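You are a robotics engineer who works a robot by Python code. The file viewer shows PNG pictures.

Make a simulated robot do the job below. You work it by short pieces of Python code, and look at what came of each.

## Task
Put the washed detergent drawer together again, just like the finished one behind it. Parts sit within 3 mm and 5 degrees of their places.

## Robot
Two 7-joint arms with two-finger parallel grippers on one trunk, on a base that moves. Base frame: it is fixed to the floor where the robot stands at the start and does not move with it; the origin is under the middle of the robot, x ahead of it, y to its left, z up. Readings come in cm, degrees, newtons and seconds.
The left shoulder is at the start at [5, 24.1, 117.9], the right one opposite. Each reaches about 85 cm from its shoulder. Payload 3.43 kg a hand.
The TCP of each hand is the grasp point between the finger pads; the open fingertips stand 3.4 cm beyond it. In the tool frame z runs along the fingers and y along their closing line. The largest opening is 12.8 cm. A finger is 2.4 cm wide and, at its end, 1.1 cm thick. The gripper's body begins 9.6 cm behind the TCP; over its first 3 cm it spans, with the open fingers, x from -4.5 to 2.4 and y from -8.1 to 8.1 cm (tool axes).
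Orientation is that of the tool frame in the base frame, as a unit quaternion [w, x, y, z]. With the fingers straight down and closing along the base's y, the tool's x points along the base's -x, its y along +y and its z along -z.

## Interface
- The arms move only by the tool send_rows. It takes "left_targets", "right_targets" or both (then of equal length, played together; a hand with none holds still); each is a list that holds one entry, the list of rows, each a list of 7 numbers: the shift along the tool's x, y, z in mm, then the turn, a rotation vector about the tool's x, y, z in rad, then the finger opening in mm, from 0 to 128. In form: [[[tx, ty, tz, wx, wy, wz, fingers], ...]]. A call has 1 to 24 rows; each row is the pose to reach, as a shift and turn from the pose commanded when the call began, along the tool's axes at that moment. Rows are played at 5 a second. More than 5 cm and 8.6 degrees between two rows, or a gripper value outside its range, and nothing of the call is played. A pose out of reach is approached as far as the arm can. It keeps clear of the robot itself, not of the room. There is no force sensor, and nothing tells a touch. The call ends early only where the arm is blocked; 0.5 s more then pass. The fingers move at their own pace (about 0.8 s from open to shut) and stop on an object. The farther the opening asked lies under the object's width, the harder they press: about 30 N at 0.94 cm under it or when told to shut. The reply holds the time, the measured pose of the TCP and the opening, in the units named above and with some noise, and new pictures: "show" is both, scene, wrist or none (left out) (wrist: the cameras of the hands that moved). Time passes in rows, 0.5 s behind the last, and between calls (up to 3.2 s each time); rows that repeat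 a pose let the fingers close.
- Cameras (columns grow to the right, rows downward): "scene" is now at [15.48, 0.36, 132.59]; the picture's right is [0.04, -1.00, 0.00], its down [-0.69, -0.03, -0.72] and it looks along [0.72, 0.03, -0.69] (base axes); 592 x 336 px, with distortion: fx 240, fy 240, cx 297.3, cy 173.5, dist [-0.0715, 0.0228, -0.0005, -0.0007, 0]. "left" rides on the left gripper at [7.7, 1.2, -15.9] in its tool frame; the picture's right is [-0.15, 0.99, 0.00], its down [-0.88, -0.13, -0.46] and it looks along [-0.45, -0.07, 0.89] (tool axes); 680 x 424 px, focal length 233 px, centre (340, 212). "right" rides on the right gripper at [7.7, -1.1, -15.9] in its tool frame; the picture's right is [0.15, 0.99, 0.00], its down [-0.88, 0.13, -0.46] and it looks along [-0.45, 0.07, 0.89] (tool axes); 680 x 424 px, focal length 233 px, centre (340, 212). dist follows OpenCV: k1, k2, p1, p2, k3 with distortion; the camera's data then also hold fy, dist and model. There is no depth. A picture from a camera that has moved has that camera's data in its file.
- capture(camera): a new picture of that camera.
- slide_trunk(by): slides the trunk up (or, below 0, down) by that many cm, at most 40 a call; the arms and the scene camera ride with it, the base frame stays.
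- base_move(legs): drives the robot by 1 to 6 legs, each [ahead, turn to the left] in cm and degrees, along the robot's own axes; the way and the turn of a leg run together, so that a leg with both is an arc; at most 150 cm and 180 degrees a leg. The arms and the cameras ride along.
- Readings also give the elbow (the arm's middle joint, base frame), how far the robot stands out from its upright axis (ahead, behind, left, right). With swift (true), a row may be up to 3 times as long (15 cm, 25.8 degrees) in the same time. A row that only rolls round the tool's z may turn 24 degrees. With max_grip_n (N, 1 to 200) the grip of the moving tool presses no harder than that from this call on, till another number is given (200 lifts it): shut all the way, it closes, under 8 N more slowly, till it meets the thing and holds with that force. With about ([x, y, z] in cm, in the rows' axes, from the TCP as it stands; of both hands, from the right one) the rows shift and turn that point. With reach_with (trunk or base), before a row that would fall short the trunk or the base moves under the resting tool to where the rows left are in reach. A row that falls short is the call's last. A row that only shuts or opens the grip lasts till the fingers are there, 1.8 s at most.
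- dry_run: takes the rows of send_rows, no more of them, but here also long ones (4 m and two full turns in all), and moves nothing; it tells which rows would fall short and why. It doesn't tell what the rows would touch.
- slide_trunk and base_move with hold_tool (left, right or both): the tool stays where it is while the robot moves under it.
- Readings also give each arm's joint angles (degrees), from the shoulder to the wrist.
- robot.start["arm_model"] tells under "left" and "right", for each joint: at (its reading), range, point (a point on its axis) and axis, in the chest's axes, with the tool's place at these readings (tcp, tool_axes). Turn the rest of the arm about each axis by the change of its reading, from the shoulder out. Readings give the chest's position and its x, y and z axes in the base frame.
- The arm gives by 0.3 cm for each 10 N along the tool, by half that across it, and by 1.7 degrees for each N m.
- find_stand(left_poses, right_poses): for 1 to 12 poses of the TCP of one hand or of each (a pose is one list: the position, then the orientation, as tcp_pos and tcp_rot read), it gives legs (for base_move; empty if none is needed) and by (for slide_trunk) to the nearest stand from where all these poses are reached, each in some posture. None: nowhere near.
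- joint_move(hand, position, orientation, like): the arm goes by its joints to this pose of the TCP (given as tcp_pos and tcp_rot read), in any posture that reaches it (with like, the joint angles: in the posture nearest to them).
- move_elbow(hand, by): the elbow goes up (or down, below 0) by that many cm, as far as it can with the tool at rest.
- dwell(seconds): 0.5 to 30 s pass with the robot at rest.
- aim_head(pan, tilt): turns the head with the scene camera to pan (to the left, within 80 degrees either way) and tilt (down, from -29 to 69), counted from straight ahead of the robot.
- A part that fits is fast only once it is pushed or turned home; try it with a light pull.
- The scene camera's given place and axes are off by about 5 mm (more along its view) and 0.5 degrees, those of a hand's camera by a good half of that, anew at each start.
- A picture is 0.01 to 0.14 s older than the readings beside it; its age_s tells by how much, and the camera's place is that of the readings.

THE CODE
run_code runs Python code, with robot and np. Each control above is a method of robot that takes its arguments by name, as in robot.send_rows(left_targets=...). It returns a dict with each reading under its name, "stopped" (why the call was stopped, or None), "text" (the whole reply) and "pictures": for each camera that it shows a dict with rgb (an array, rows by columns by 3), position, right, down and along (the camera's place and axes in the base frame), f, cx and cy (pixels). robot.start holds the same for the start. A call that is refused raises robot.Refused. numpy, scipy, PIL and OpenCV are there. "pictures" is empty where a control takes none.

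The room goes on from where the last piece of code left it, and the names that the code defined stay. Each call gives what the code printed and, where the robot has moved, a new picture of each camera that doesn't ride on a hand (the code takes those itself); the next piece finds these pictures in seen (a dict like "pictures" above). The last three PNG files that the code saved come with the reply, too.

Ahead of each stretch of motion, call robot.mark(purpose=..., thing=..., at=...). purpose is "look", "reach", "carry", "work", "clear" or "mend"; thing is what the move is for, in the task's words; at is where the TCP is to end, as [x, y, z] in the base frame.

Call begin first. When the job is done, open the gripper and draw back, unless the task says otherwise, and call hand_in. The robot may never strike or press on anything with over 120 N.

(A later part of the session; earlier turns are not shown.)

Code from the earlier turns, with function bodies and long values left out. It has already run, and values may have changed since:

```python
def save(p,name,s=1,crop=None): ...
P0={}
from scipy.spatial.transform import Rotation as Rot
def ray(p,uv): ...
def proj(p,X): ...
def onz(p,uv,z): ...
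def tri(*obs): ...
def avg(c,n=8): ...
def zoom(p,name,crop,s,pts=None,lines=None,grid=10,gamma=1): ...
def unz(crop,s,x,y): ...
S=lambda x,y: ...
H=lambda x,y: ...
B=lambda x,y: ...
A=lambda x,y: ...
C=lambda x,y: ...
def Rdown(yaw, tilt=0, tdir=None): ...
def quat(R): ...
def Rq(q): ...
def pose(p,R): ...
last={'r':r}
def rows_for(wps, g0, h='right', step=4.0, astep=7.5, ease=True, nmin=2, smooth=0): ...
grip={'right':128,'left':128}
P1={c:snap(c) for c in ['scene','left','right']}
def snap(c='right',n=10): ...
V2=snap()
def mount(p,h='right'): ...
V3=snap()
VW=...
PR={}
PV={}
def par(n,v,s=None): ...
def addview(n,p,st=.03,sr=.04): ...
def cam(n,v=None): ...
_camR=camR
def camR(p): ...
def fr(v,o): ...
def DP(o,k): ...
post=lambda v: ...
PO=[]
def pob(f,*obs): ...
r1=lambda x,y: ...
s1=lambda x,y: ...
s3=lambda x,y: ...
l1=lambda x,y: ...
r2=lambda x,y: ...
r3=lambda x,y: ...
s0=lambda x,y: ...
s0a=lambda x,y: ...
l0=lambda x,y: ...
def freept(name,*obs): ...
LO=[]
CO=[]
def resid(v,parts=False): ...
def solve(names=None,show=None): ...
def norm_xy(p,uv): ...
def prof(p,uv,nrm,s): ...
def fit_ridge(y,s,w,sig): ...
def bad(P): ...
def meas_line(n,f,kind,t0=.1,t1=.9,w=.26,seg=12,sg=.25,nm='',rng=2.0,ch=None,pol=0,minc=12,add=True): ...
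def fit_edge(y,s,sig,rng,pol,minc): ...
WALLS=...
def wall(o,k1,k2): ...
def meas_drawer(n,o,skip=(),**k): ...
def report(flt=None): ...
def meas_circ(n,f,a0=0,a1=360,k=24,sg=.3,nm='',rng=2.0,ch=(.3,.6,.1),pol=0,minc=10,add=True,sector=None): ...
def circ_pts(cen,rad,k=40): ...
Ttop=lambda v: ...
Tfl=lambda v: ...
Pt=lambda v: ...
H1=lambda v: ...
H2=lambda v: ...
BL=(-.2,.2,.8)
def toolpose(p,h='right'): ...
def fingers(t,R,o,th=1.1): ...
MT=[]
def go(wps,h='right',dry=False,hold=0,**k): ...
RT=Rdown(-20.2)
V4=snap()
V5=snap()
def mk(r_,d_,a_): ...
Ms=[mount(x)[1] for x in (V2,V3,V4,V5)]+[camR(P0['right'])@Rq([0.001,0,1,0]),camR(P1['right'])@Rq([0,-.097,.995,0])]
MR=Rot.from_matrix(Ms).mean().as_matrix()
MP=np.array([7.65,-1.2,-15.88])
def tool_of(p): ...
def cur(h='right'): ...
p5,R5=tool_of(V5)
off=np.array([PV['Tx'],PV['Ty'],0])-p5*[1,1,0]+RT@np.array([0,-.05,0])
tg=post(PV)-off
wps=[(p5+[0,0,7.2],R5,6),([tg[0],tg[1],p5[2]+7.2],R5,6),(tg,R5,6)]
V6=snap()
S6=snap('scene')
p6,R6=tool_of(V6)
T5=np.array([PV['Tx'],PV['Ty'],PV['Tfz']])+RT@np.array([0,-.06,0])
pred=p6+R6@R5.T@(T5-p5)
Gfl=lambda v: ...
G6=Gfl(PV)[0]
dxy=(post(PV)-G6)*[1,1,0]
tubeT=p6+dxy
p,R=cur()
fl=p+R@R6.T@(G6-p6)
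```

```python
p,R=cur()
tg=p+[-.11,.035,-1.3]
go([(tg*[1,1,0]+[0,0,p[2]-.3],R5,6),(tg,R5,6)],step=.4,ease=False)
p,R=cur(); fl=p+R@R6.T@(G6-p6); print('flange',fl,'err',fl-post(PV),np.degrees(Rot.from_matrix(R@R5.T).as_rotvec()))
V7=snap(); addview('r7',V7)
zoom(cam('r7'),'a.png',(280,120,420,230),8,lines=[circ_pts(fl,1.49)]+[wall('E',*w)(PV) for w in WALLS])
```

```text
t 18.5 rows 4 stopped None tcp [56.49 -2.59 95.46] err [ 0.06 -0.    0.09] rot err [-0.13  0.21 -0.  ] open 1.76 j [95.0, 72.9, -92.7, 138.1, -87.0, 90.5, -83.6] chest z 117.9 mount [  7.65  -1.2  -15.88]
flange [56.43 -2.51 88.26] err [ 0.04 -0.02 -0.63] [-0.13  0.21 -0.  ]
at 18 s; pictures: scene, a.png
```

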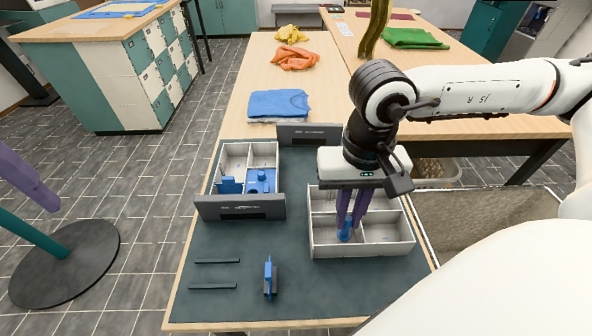

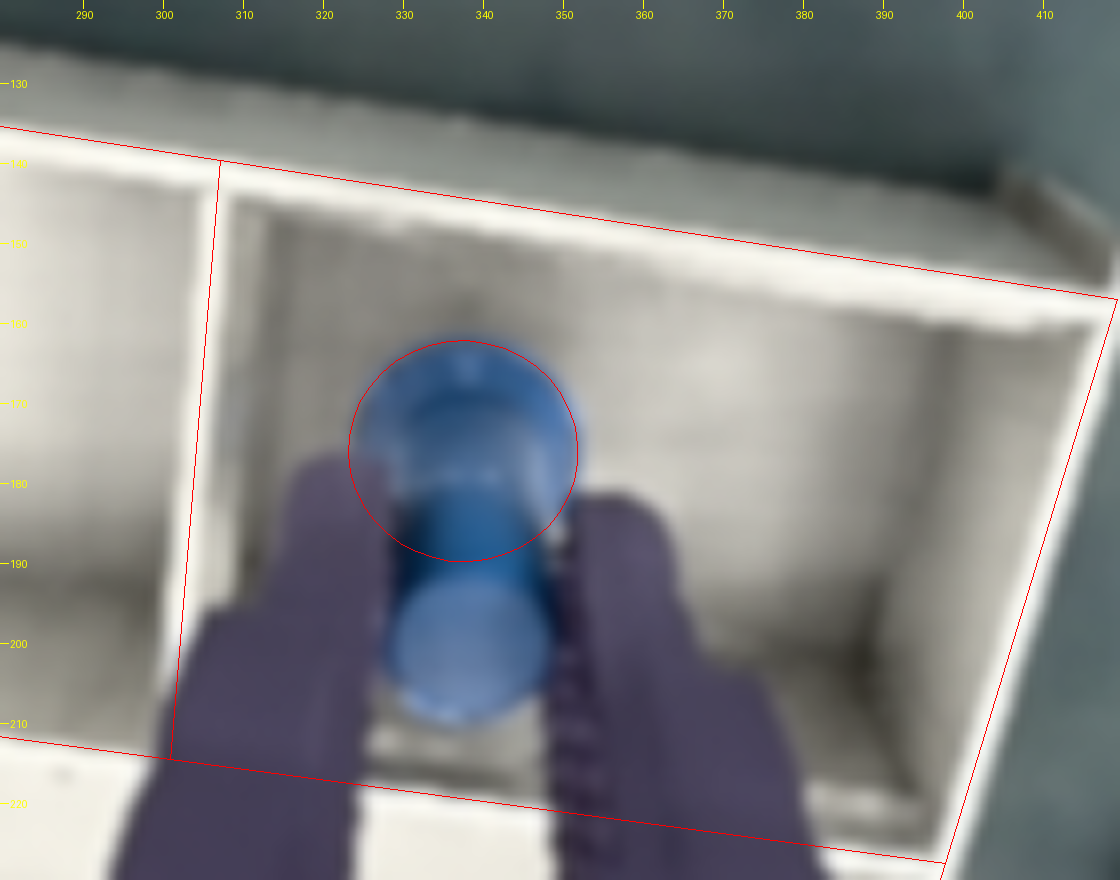

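```python
V7=snap(); addview('r7',V7); S7=snap('scene'); addview('s7',S7)
def newpose(o,frm):
    for k in 'xyt': par(o+k,PV[frm+k])
def fit_drawer(views,o,frm,rng=2.4):
    newpose(o,frm); 
    for it in range(2):
        LO[:]=[x for x in LO if not x[4].startswith(o)]
        for n in views: meas_drawer(n,o,rng=rng)
        subsolve([o+k for k in 'xyt'],lambda x:x[4].startswith(o))
    report(lambda x:x[4].startswith(o))
def subsolve(names,flt):
    global PO,LO,CO
    keep=(PO,LO,CO); PO=[]; LO=[x for x in keep[1] if flt(x)]; CO=[x for x in keep[2] if flt(x)]
    try: solve(names)
    finally: PO,LO,CO=keep
fit_drawer(['r7'],'E7r','E'); fit_drawer(['s7'],'E7s','E'); fit_drawer(['s6'],'E6s','E');fit_drawer(['r6'],'E6r','E')
print(tool_of(V7)[0],V7['position'])
```

```text
rms 1.620045092882971
E7rx=62.42±0.01  E7ry=2.54±0.01  E7rt=-110.25±0.05
rms 1.578695682309788
E7rx=62.41±0.01  E7ry=2.55±0.01  E7rt=-110.21±0.05
r7 E7rfrfm:-1.07/0.00(1) E7rrrrm:+0.17/0.13(4) E7rrmrl:+0.32/0.00(2) E7rcrcm:-0.57/0.29(3) E7rfrcr:+0.01/0.09(6) E7rcrrr:+0.09/0.10(5) E7rcmrm:-0.14/0.19(6)
rms 2.776285909894484
E7sx=62.40±0.05  E7sy=2.64±0.04  E7st=-110.40±0.25
rms 2.7703878052023994
E7sx=62.40±0.05  E7sy=2.64±0.04  E7st=-110.41±0.23
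s7 E7sfrfm:-0.05/0.03(2) E7sfmfl:+0.12/0.00(1) E7srrrm:+0.03/0.00(2) E7srmrl:-0.03/0.00(1) E7scrcm:-0.03/0.00(1) E7sfrcr:+0.26/0.08(2) E7scrrr:+0.28/0.00(2) E7sfmcm:+0.24/0.00(1) E7scmrm:+0.13/0.10(2) E7sflrl:-1.84/0.34(5)
rms 0.20595632954935678
E6sx=62.37±0.04  E6sy=2.61±0.04  E6st=-110.44±0.24
rms 0.16516418810804603
E6sx=62.37±0.04  E6sy=2.61±0.04  E6st=-110.41±0.24
s6 E6sfrfm:-0.01/0.02(2) E6srrrm:-0.01/0.02(2) E6srmrl:-0.03/0.00(1) E6scrcm:+0.06/0.00(1) E6sfrcr:-0.00/0.08(3) E6scrrr:+0.07/0.01(2) E6sfmcm:-0.06/0.00(1) E6scmrm:-0.08/0.00(1) E6sflrl:-0.01/0.00(1)
rms 0.6728085173186399
E6rx=62.33±0.01  E6ry=2.65±0.01  E6rt=-110.33±0.06
rms 0.5581265020997888
E6rx=62.34±0.01  E6ry=2.65±0.01  E6rt=-110.37±0.06
r6 E6rfrfm:-0.17/0.02(2) E6rfmfl:-0.03/0.00(1) E6rrrrm:-0.01/0.04(4) E6rrmrl:+0.12/0.13(3) E6rcrcm:+0.03/0.11(3) E6rfrcr:-0.02/0.13(6) E6rcrrr:-0.06/0.05(4) E6rcmrm:+0.07/0.14(5) E6rflrl:+0.05/0.08(4)
[56.49 -2.59 95.46] [ 49.04  -1.06 111.4 ]
at 18 s; pictures: none, as the robot has not moved
```

```python
p,R=cur()
robot.mark(purpose='work',thing='siphon tube',at=[p[0],p[1],92.9])
go([([p[0],p[1],92.55],R,6)],step=.6)
V8=snap(); addview('r8',V8); p,R=cur(); fl=p+R@R6.T@(G6-p6); print('flange',fl,'err',fl-post(PV),np.degrees(Rot.from_matrix(R@R5.T).as_rotvec()))
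fit_drawer(['r8'],'E8r','E')
zoom(cam('r8'),'a.png',(280,120,440,250),7,lines=[circ_pts(fl,1.49)]+[wall('E',*w)(PV) for w in WALLS])
```

```text
t 19.8 rows 6 stopped None tcp [56.35 -2.57 93.13] err [-0.14  0.02  0.58] rot err [ 0.15 -0.61 -0.  ] open 1.76 j [91.3, 73.0, -94.5, 138.5, -92.2, 87.6, -83.3] chest z 117.81 mount [  7.65  -1.2  -15.88]
flange [56.37 -2.47 85.93] err [-0.02  0.02 -2.95] [ 0.02 -0.4  -0.01]
rms 0.6568719697537405
E8rx=62.39±0.01  E8ry=2.72±0.01  E8rt=-110.42±0.04
rms 0.621408896071779
E8rx=62.38±0.01  E8ry=2.72±0.01  E8rt=-110.40±0.04
r8 E8rrrrm:+0.09/0.10(5) E8rrmrl:-0.08/0.03(2) E8rcrcm:-0.11/0.11(3) E8rfrcr:-0.08/0.11(7) E8rcrrr:+0.06/0.16(6) E8rfmcm:+0.14/0.00(1) E8rcmrm:+0.01/0.11(7)
at 20 s; pictures: scene, a.png
```

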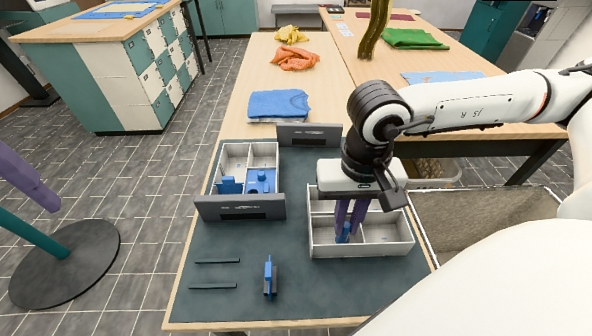

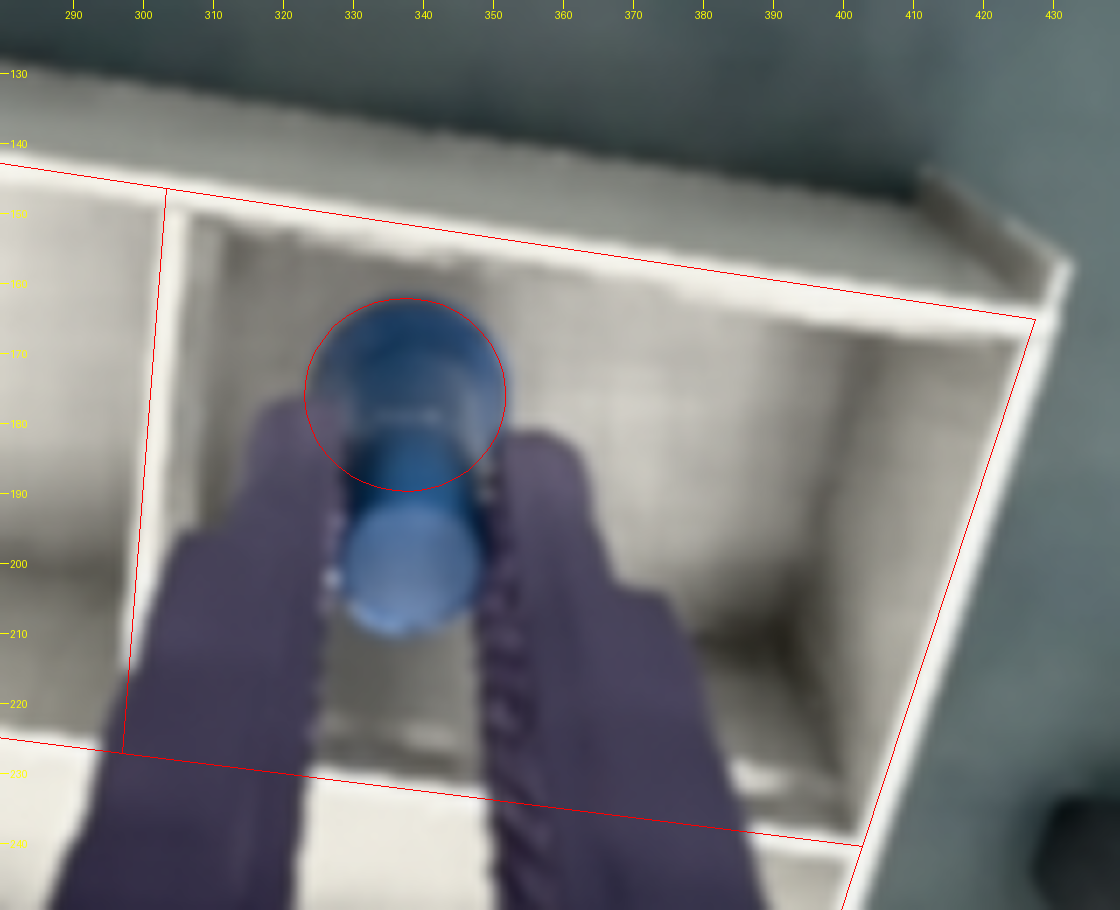

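```python
p,R=cur()
go([(p+[0,0,-.4],R,6)],nmin=2,ease=False)
V9=snap(); addview('r9',V9); fit_drawer(['r9'],'E9r','E')
S9=snap('scene'); addview('s9',S9)
zoom(V9,'a.png',(280,120,440,250),7)
```

```text
t 20.4 rows 2 stopped None tcp [56.35 -2.57 93.13] err [0.  0.  0.4] rot err [-0.02 -0.   -0.  ] open 1.76 j [91.2, 73.0, -94.5, 138.4, -92.2, 87.6, -83.4] chest z 117.79 mount [  7.65  -1.2  -15.88]
rms 0.6547353887334476
E9rx=62.40±0.01  E9ry=2.72±0.01  E9rt=-110.45±0.04
rms 0.6493153373019886
E9rx=62.40±0.01  E9ry=2.72±0.01  E9rt=-110.44±0.04
r9 E9rrrrm:+0.04/0.10(5) E9rrmrl:-0.18/0.10(2) E9rcrcm:+0.03/0.13(3) E9rfrcr:-0.09/0.09(7) E9rcrrr:+0.01/0.13(6) E9rfmcm:+0.10/0.00(1) E9rcmrm:+0.10/0.15(7)
at 20 s; pictures: scene, a.png
```

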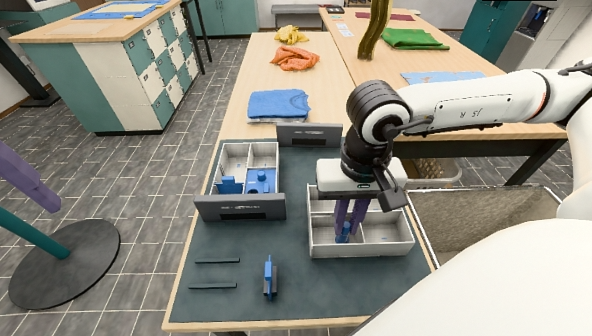

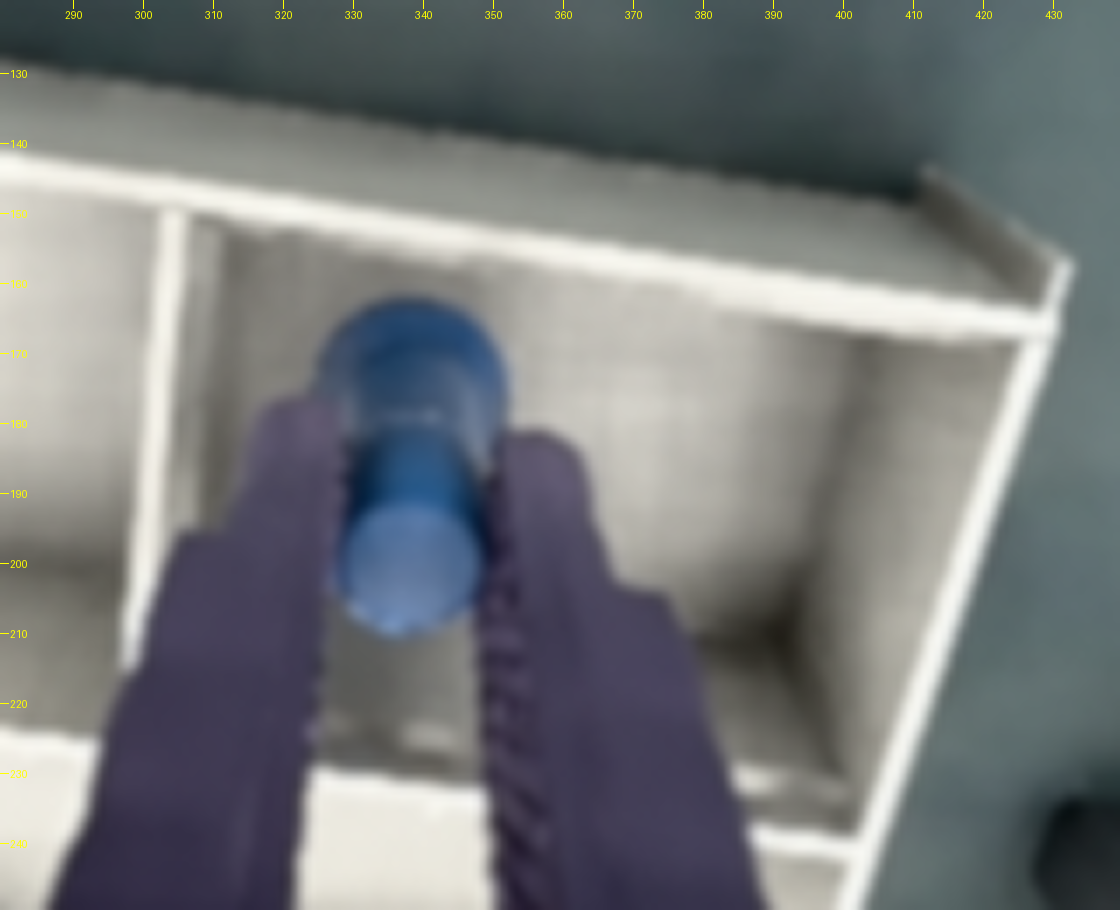

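```python
p,R=cur()
go([(p+[0,0,.98+.4],R,6)],nmin=3,ease=False)
V10=snap(); addview('r10',V10); fit_drawer(['r10'],'E10r','E')
zoom(V10,'a.png',(280,120,440,250),7,lines=[wall('E9r',*w)(PV) for w in WALLS] and None)
zoom(cam('r10'),'a.png',(180,120,440,270),5,lines=[wall('E9r',*w)(PV) for w in WALLS])
```

```text
t 21.4 rows 3 stopped None tcp [56.52 -2.38 93.34] err [ 0.16  0.19 -1.17] rot err [ 0.6   0.74 -0.05] open 1.76 j [91.5, 73.3, -93.8, 138.2, -90.8, 87.8, -83.9] chest z 117.81 mount [  7.65  -1.2  -15.88]
rms 0.5517681220171511
E10rx=63.48±35.49  E10ry=5.08±93.47  E10rt=-110.79±0.05
rms 0.46739443598352864
E10rx=64.66±35.53  E10ry=8.17±93.46  E10rt=-110.81±0.05
r10 E10rfrcr:-0.01/0.10(6) E10rcrrr:+0.02/0.11(7) E10rfmcm:-0.04/0.09(2) E10rcmrm:-0.01/0.10(5)
at 21 s; pictures: scene, a.png
```

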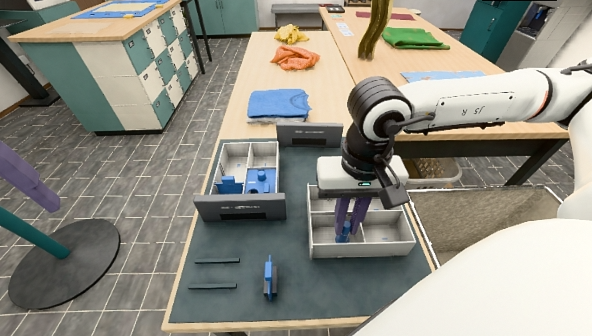

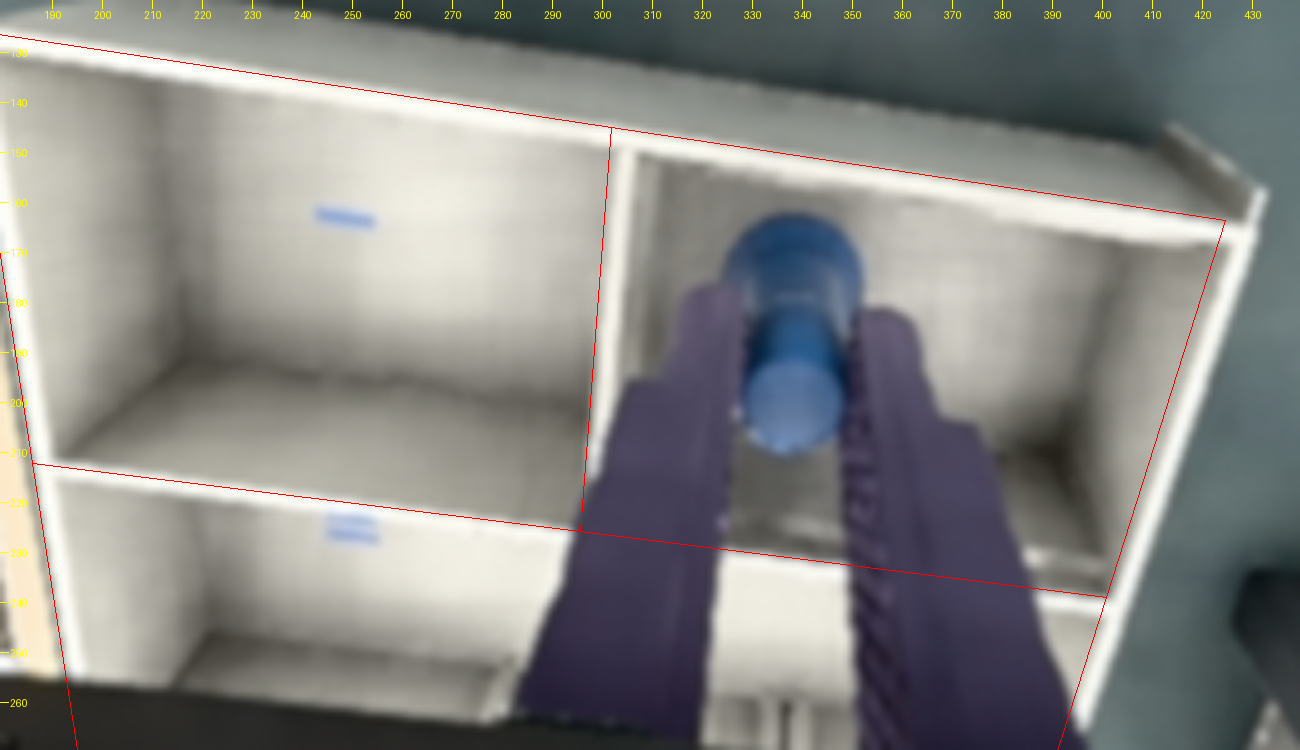

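```python
LO[:]=[x for x in LO if not any(x[4].startswith(o) for o in ['E7','E6','E8','E9','E10'])]
for k in list(PV):
    if any(k.startswith(o) for o in ['E7','E6','E8','E9','E10']): pass
c3=cam('r3')
for q in [(101,160),(308,204),(308,476),(129,444)]: print(onz(c3,r3(*q)[1],85.5))
zoom(cam('r3'),'a.png',(165,45,255,165),9)
zoom(cam('r4'),'b.png',(95,125,205,240),9)
zoom(cam('r4'),'c.png',(385,40,545,220),7)
```

```text
[ 67.57 -20.9   85.5 ]
[ 70.39 -14.6   85.5 ]
[ 79.23 -18.59  85.5 ]
[ 76.35 -25.03  85.5 ]
at 21 s; pictures: a.png, b.png, c.png
```

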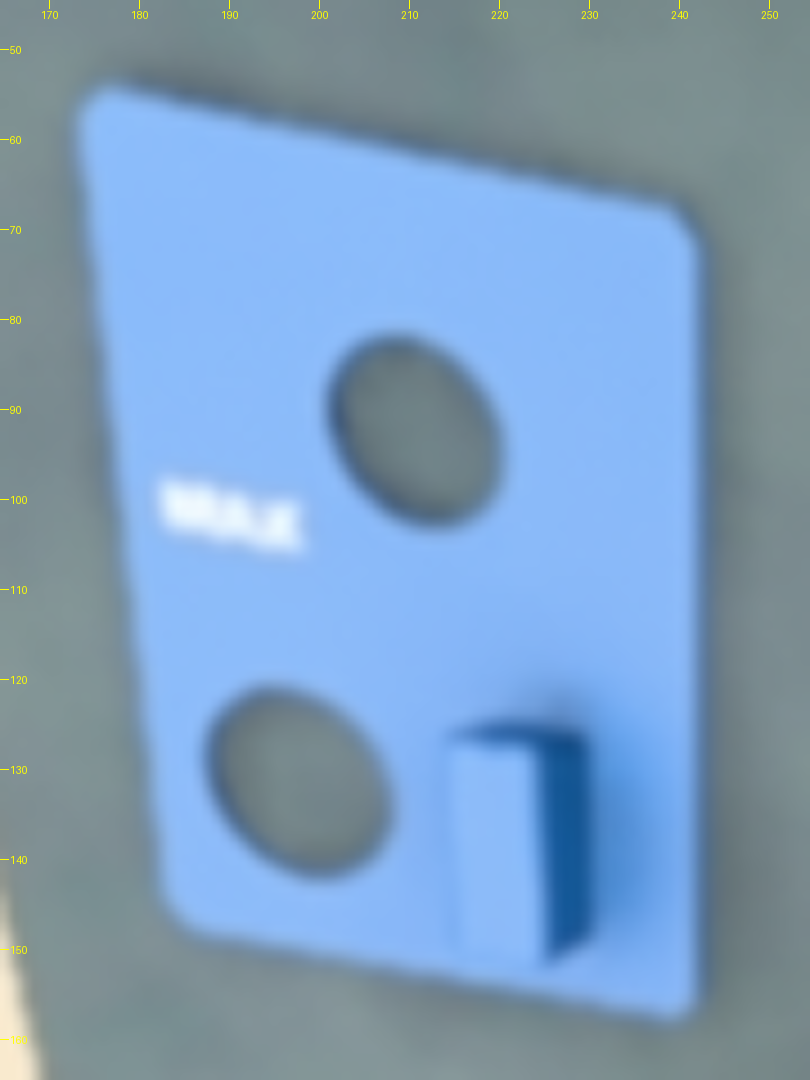

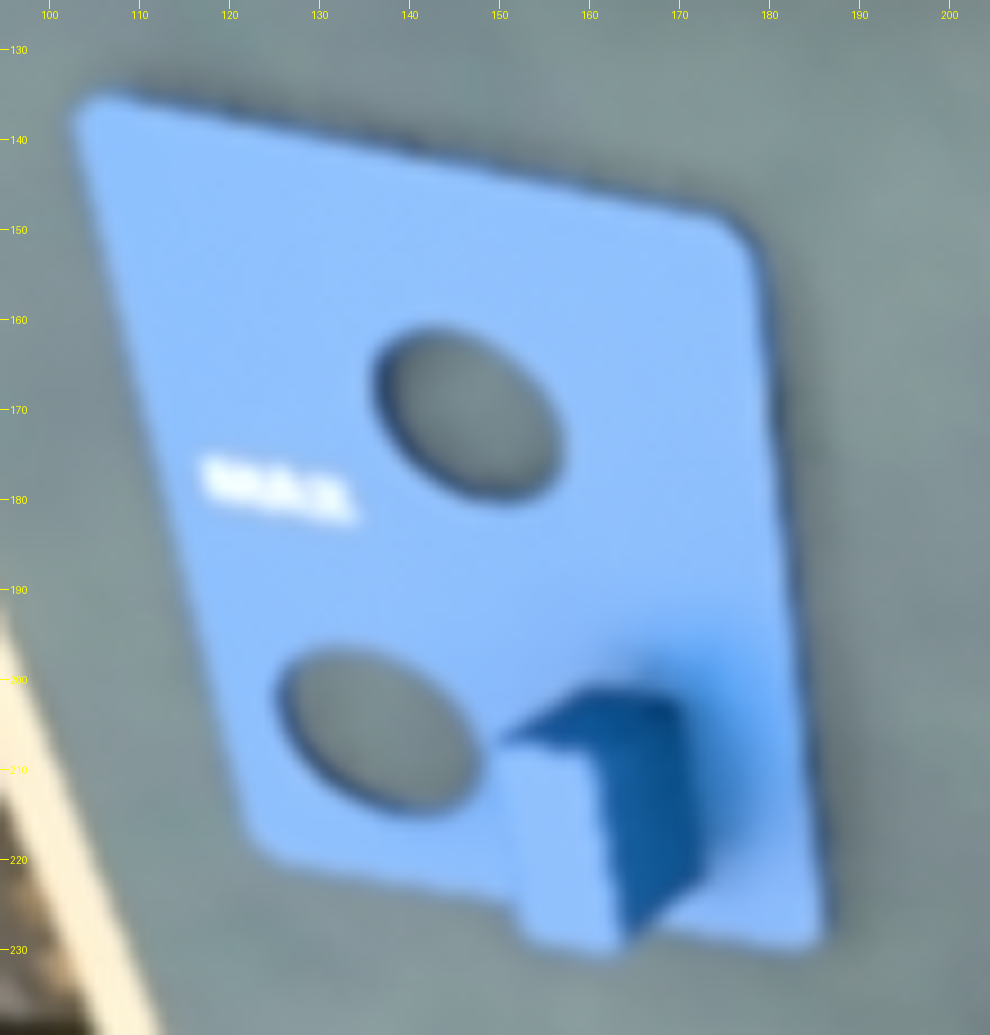

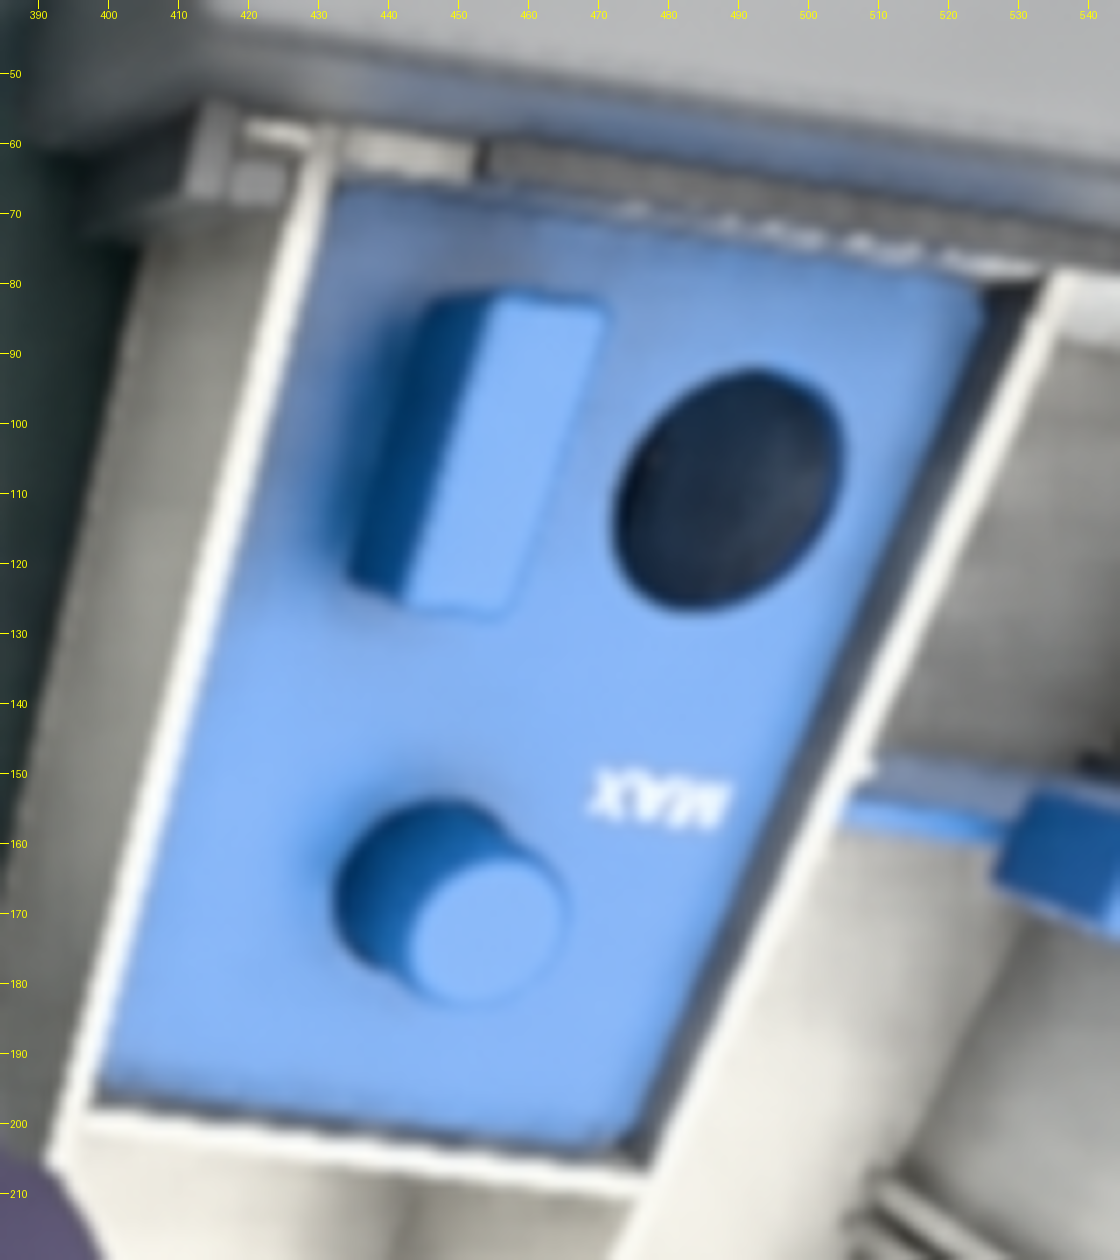

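```python
for k in list(PV):
    if any(k.startswith(o) for o in ['E7','E6','E8','E9','E10']): PV.pop(k); PR.pop(k)
par('Pt',155.4);par('Pf',-6.7);par('Pr',2.95);par('Pb0',-3.5);par('Pb1',3.5)
par('ta0',-5.9);par('ta1',-3.4);par('tb0',-1.9);par('tb1',-1.0);par('th',1.6)
def PF(v,o='h1'):
    if o=='h1': return fr({'x':v['h1x'],'y':v['h1y'],'t':v['Pt']},''),v['h1z']
    return fr(v,o),v[o+'z']
def pl(a,b,h=None,o='h1'):
    def f(v):
        F,z=PF(v,o); return F(v[a],v[b],z+(v[h] if h else 0))
    return f
def seg(f1,f2): return lambda v:(f1(v),f2(v))
def pledges(o='h1'):
    return {'rear':seg(pl('Pr','Pb0',o=o),pl('Pr','Pb1',o=o)),'left':seg(pl('Pr','Pb1',o=o),pl('Pf','Pb1',o=o)),'front':seg(pl('Pf','Pb1',o=o),pl('Pf','Pb0',o=o)),'right':seg(pl('Pf','Pb0',o=o),pl('Pr','Pb0',o=o))}
a3=lambda x,y:('r3',unz((165,45),9,x,y)); a4=lambda x,y:('r4',unz((95,125),9,x,y)); c4=lambda x,y:('r4',unz((385,40),7,x,y))
pob(pl('ta1','tb0','th'),a3(537,745),a4(592,753)); pob(pl('ta0','tb0','th'),a3(545,968),a4(623,960)); pob(pl('ta1','tb1','th'),a3(444,738),a4(493,745))
pob(pl('ta1','tb0'),a3(587,731),a4(682,697)); pob(pl('ta0','tb0'),a3(594,935),a4(708,878))
# finished cover
par('Qx',75.9);par('Qy',9.27);par('Qt',-19.6,.5);par('Qz',90.0)
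pob(pl('ta1','tb0','th','Q'),c4(403,603)); pob(pl('ta0','tb0','th','Q'),c4(497,288)); pob(pl('ta0','tb1','th','Q'),c4(613,300)); pob(pl('ta1','tb1','th','Q'),c4(510,618));pob(pl('ta1','tb0',None,'Q'),c4(348,577))
for n in ['r1','r3','r4','s3']:
    for k,f in pledges().items():
        meas_line(n,f,'edge',.12,.88 if not(n=='r4' and k=='front') else .4,ch=(.3,.6,.1),nm='P'+k,sg=.3 if n[0]=='r' else .5)
meas_circ('r4',H2,nm='h2',ch=BL,pol=1,k=16,sg=.5)
def QH2(v):
    F,z=PF(v); d=np.array([v['h2x']-v['h1x'],v['h2y']-v['h1y']]); t=np.radians(v['Pt']); a=d@[np.cos(t),np.sin(t)]; b=d@[-np.sin(t),np.cos(t)]
    return fr(v,'Q')(a,b,v['Qz']),v['h2r']
for n in ['r4','r2','r1']: meas_circ(n,QH2,nm='Qh2',pol=1,k=16,sg=.4,rng=2.5)
FT=lambda v:(np.array([v['Ftubex'],v['Ftubey'],v['Ftubez']]),v['Tr'])
for n in ['r3','r4']: meas_circ(n,FT,-60,60,nm='FT',pol=-1,k=10,sg=.4,sector='near')
pob(lambda v:FT(v)[0],c4(488,930))
for n in list(VW):
    if n in('r5','r7','r8','r9','r10','s7','s9','s2'):
        for k in ['tx','ty','tz','rx','ry','rz']: pass
act=lambda views:[k for k in PV if k.split('_')[0] not in VW or k.split('_')[0] in views]
used=lambda:set(o[1] for o in PO+LO+CO)
solve(act(used()))
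report(lambda o:o[4][0] in 'PQ' or o[4]=='FT')
def tabl(v,o='h1'):
    g=lambda a,b,h:pl(a,b,h,o)(v)
    return [[g('ta0','tb0','th'),g('ta1','tb0','th'),g('ta1','tb1','th'),g('ta0','tb1','th'),g('ta0','tb0','th')],[g('ta0','tb0',None),g('ta1','tb0',None),g('ta1','tb1',None)]]
zoom(cam('r4'),'b.png',(95,125,205,240),9,lines=[f(PV) for f in pledges().values()]+tabl(PV)+[circ_pts(*H1(PV))])
zoom(cam('r4'),'c.png',(385,40,545,220),7,lines=[f(PV) for f in pledges('Q').values()]+tabl(PV,'Q')+[circ_pts(*FT(PV)),circ_pts(*QH2(PV))])
```

```text
rms 0.7159952528521729
scene_tx=0.03±0.13  scene_rx=0.28±0.10  scene_ty=-0.46±0.18  scene_ry=-0.08±0.11  scene_tz=0.54±0.17  scene_rz=0.09±0.09  left_tx=-0.09±0.13  left_rx=-0.19±0.10  left_ty=0.22±0.16  left_ry=-0.18±0.13  left_tz=0.23±0.19  left_rz=0.11±0.11  right_tx=0.41±0.08  right_rx=0.12±0.05  right_ty=-0.01±0.12  right_ry=-0.05±0.05  right_tz=-0.20±0.18  right_rz=-0.23±0.07  Ex=62.31±0.09  Ey=2.67±0.08  Et=-110.35±0.08  Fx=70.74±0.10  Fy=15.17±0.09  Ft=-19.56±0.10  L=19.79±0.03  W=14.80±0.02  mb=-0.02±0.01  ca=10.04±0.02  zr=90.71±0.21  z0=85.40±100.00  pa=6.87±0.02  pb=-3.78±0.02  pz=88.91±0.21  h1x=71.73±0.08  h1y=-18.86±0.09  h1z=85.54±0.21  h2x=75.08±0.09  h2y=-22.28±0.09  h2z=85.55±0.25  Fh2x=72.32±0.15  Fh2y=12.39±0.13  Fh2z=90.09±0.25  Ftubex=75.90±0.10  Ftubey=9.34±0.10  Ftubez=91.88±0.22  Tx=76.54±0.09  Ty=0.04±0.09  Tz=91.34±0.21  Tr=0.91±0.02  Tfr=1.49±0.01  Tfz=85.57±0.21  pr=0.46±0.01  h1r=1.02±0.01  h2r=1.15±0.01  Gx=56.18±0.08  Gy=-2.72±0.08  Gdz=5.69±0.05  Pt=155.53±0.19  Pf=-6.64±0.02  Pr=2.93±0.02  Pb0=-3.31±0.02  Pb1=3.59±0.02  ta0=-5.83±0.04  ta1=-3.13±0.04  tb0=-1.98±0.04  tb1=-0.91±0.06  th=1.63±0.08  Qx=75.97±0.10  Qy=9.26±0.10  Qt=-19.60±0.42  Qz=90.14±0.21
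r1 Prear:-0.05/0.01(2) Pleft:+0.09/0.01(2) Pfront:+0.12/0.01(2) Pright:-0.03/0.03(2) Qh2:-0.53/0.29(16)
r3 Prear:-0.02/0.04(4) Pleft:-0.02/0.03(5) Pfront:-0.04/0.03(3) Pright:-0.17/0.02(4) FT:-0.05/0.08(7)
r4 Prear:+0.04/0.02(4) Pleft:-0.00/0.03(5) Pfront:+0.03/0.00(1) Pright:+0.13/0.07(5) Qh2:+0.18/0.14(16) FT:-0.05/0.10(2)
s3 Prear:-0.22/0.00(1) Pleft:-0.07/0.00(1) Pfront:-0.15/0.00(1) Pright:+0.09/0.00(1)
r2 Qh2:-0.27/0.12(16)
at 21 s; pictures: b.png, c.png
```

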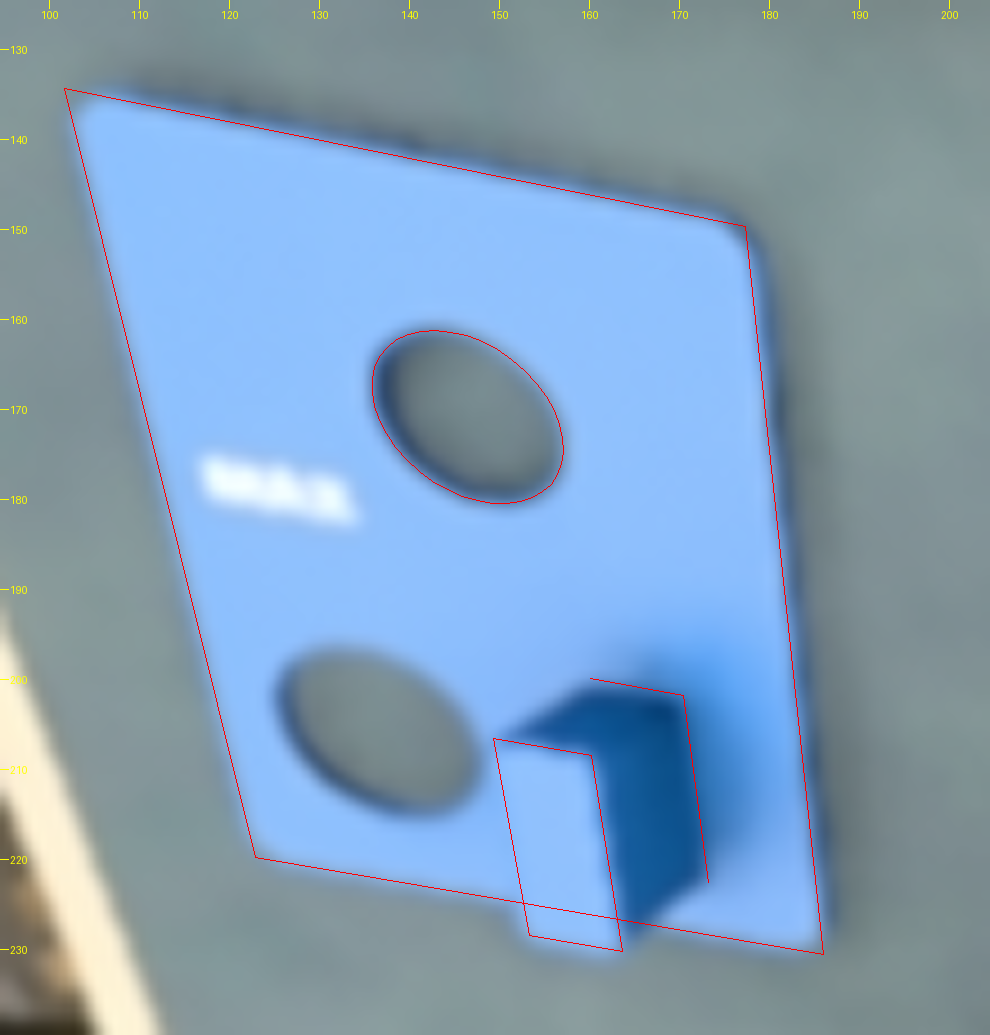

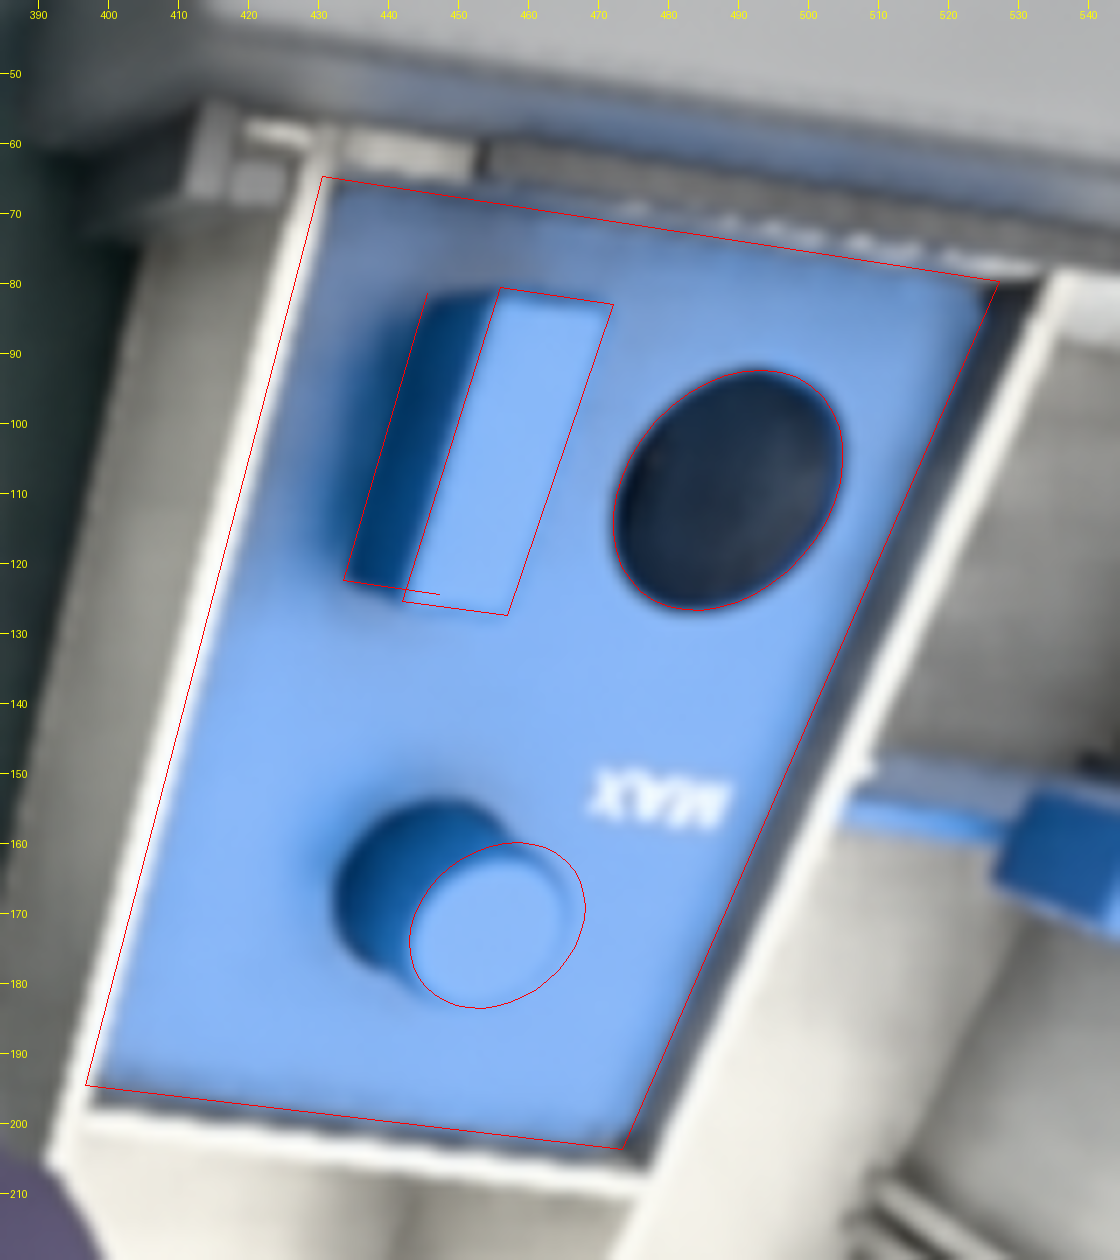

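```python
F_,z_=PF(PV); tabc=F_((PV['ta0']+PV['ta1'])/2,(PV['tb0']+PV['tb1'])/2,z_); RP=Rdown(PV['Pt']-180)
gP=tabc+[0,0,3.4+.25]-RP@np.array([0,.12,0]); print(tabc,gP)
tabE=fr(PV,'E')(PV['pa']-4.48,PV['pb']-1.45,94); RE=Rdown(PV['Et']+180); print(tabE)
go([(gP+[0,0,6],RP,30),(gP,RP,30),(gP+[0,0,8],RP,30),(tabE+[0,0,3],RE,30),(tabE,RE,30)],dry=True,step=6,astep=15)
p,R=cur()
robot.mark(purpose='clear',thing='siphon tube',at=[p[0],p[1],96.8])
go([(p+[-.05,-.05,-.25],RT,30)],nmin=2,ease=False,hold=1)
p,R=cur()
go([(p+[0,0,3.6],RT,30)],step=2)
V11=snap(); addview('r11',V11)
zoom(cam('r11'),'a.png',(200,100,460,270),5,lines=[wall('E',*w)(PV) for w in WALLS]+[circ_pts(post(PV)*[1,1,0]+[0,0,91.85],.9)])
```

```text
[ 76.41 -19.4   85.54] [ 76.36 -19.51  89.19]
[56.57  2.24 94.  ]
15 every row is in reach
t 22.1 rows 3 stopped None tcp [56.34 -2.42 93.25] err [-0.12  0.    0.16] rot err [-0.26 -0.16  0.12] open 2.95 j [91.4, 72.8, -94.0, 138.9, -92.0, 88.2, -82.7] chest z 117.83 mount [  7.65  -1.2  -15.88]
t 23.1 rows 3 stopped None tcp [56.41 -2.57 96.79] err [ 0.07 -0.15 -0.06] rot err [-0.37 -0.14  0.19] open 2.95 j [95.5, 72.8, -89.6, 138.5, -84.9, 92.8, -83.0] chest z 117.82 mount [  7.65  -1.2  -15.88]
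at 23 s; pictures: scene, a.png
```

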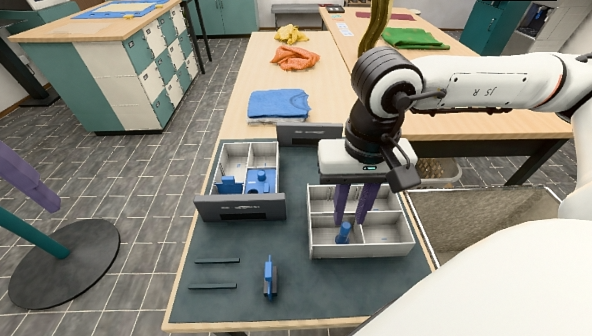

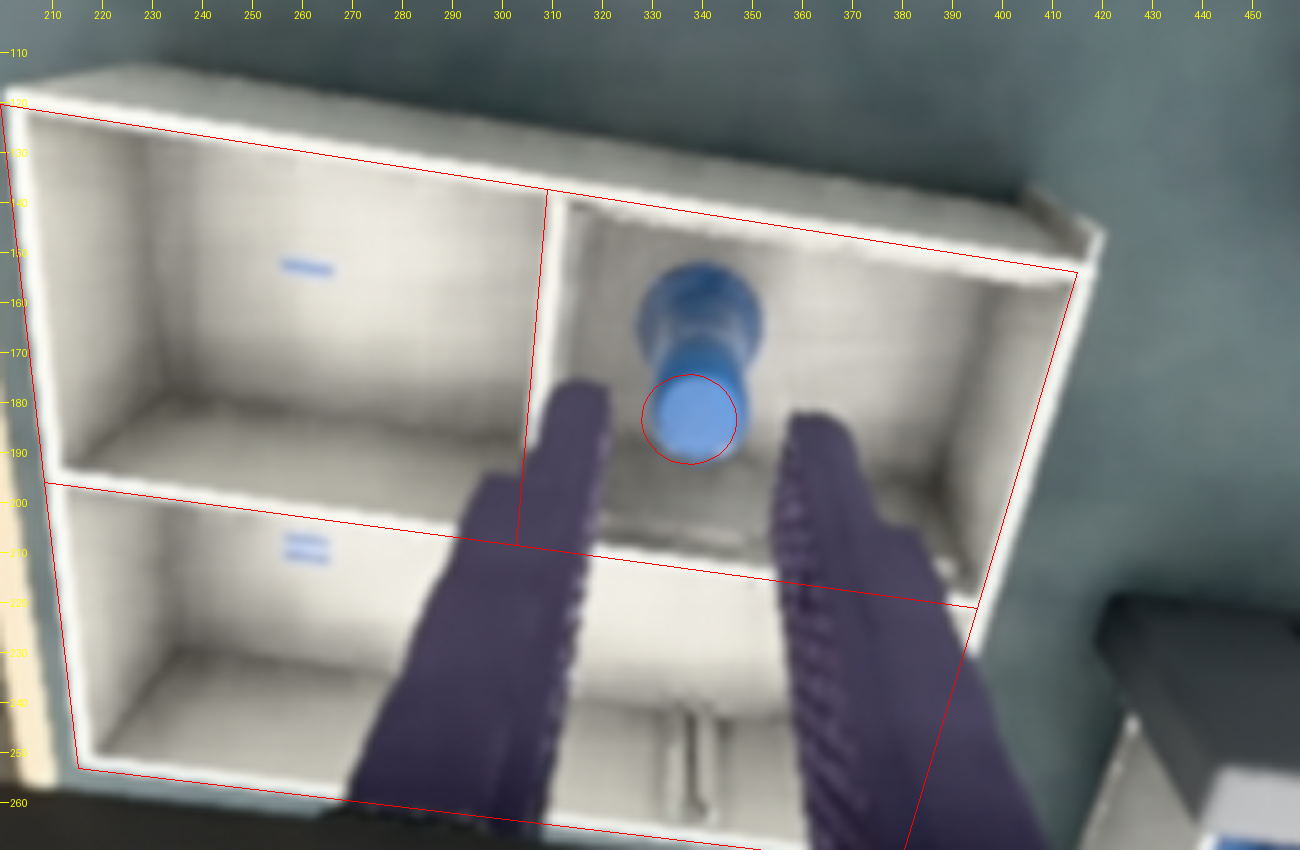

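```python
S11=snap('scene'); addview('s11',S11)
robot.mark(purpose='reach',thing='cover plate',at=list(gP))
go([(gP+[-4,3.4,7.0],RP,30),(gP+[0,0,4.5],RP,30),(gP+[0,0,2.1],RP,30)],step=3.5,smooth=.6)
V12=snap(); addview('r12',V12)
zoom(cam('r12'),'a.png',(250,80,420,240),7,lines=[f(PV) for f in pledges().values()]+tabl(PV)+[circ_pts(*H1(PV))])
fit_drawer(['r11','s11'],'E11','E')
```

```text
t 25.5 rows 10 stopped None tcp [ 76.29 -19.46  91.16] err [-0.07  0.04 -0.12] rot err [ 0.1   0.04 -0.12] open 2.95 j [86.4, 71.0, -91.2, 85.5, -90.7, 85.3, -129.8] chest z 118.03 mount [  7.65  -1.2  -15.88]
rms 0.8576103879530114
E11x=62.32±0.01  E11y=2.84±0.01  E11t=-110.67±0.05
rms 0.8574386323217724
E11x=62.32±0.01  E11y=2.85±0.01  E11t=-110.68±0.05
r11 E11frfm:+0.06/0.00(1) E11rrrm:-0.09/0.05(5) E11rmrl:+0.14/0.05(3) E11crcm:-0.00/0.07(2) E11frcr:-0.05/0.11(7) E11crrr:-0.15/0.17(6) E11fmcm:+0.53/0.03(2) E11cmrm:+0.17/0.20(5)
s11 E11frfm:+0.01/0.03(2) E11rrrm:+0.03/0.00(2) E11rmrl:+0.12/0.00(1) E11crcm:+0.03/0.00(1) E11frcr:-0.05/0.00(2) E11crrr:+0.28/0.02(2) E11fmcm:-0.15/0.00(1) E11cmrm:+0.22/0.13(2) E11flrl:-0.25/0.00(1)
at 25 s; pictures: scene, a.png
```

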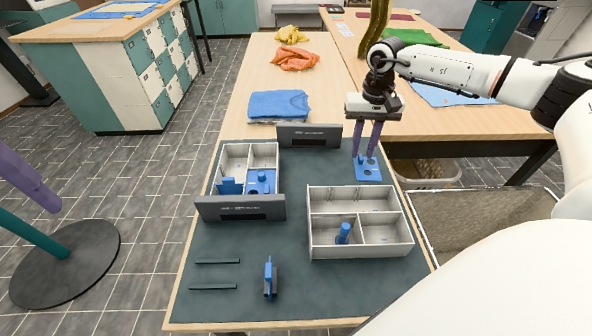

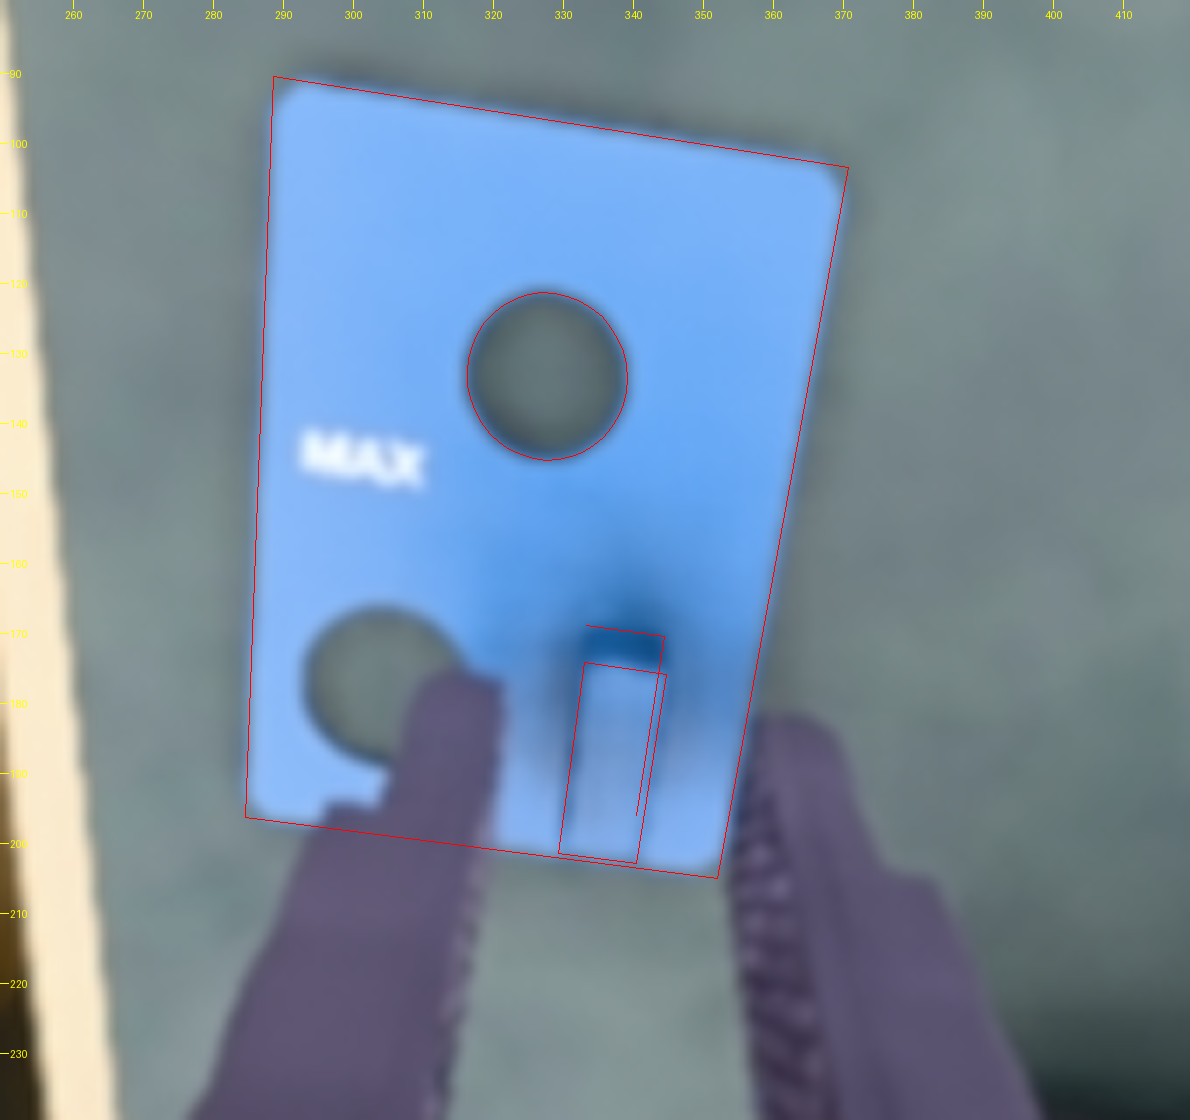

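```python
for k,f in pledges().items(): meas_line('r12',f,'edge',.1,.9 if k in('rear','left') else .5,nm='P'+k,sg=.3) if k!='front' else None
meas_circ('r12',H1,nm='h1',ch=BL,pol=1,k=20,sg=.4)
def send(rows,h='right',**kw):
    r=robot.send_rows(**{h+'_targets':[rows]},**kw); last['r']=r; grip[h]=rows[-1][6]; p,R=cur(h)
    print('t',r['time'],'rows',len(rows),'stopped',r['stopped'],'tcp',p,'open',r[h+'_opening'],'j',r[h+'_joint angles'],'chest z',r['chest position'][2]); return r
rows=rows_for([(gP+[-.02,.02,-.03],RP,22)],30,step=1.0)
rows+=[rows[-1][:6]+[0]]*2
send(rows)
V13=snap(); addview('r13',V13); print(cur()[0]-gP)
zoom(cam('r13'),'a.png',(250,70,420,240),6,lines=[f(PV) for f in pledges().values()]+tabl(PV)+[circ_pts(*H1(PV))])
```

```text
t 27.2 rows 6 stopped None tcp [ 76.32 -19.56  89.24] open 1.11 j [84.1, 70.7, -91.8, 84.9, -91.2, 82.5, -130.0] chest z 118.03
[-0.04 -0.05  0.06]
at 27 s; pictures: scene, a.png
```

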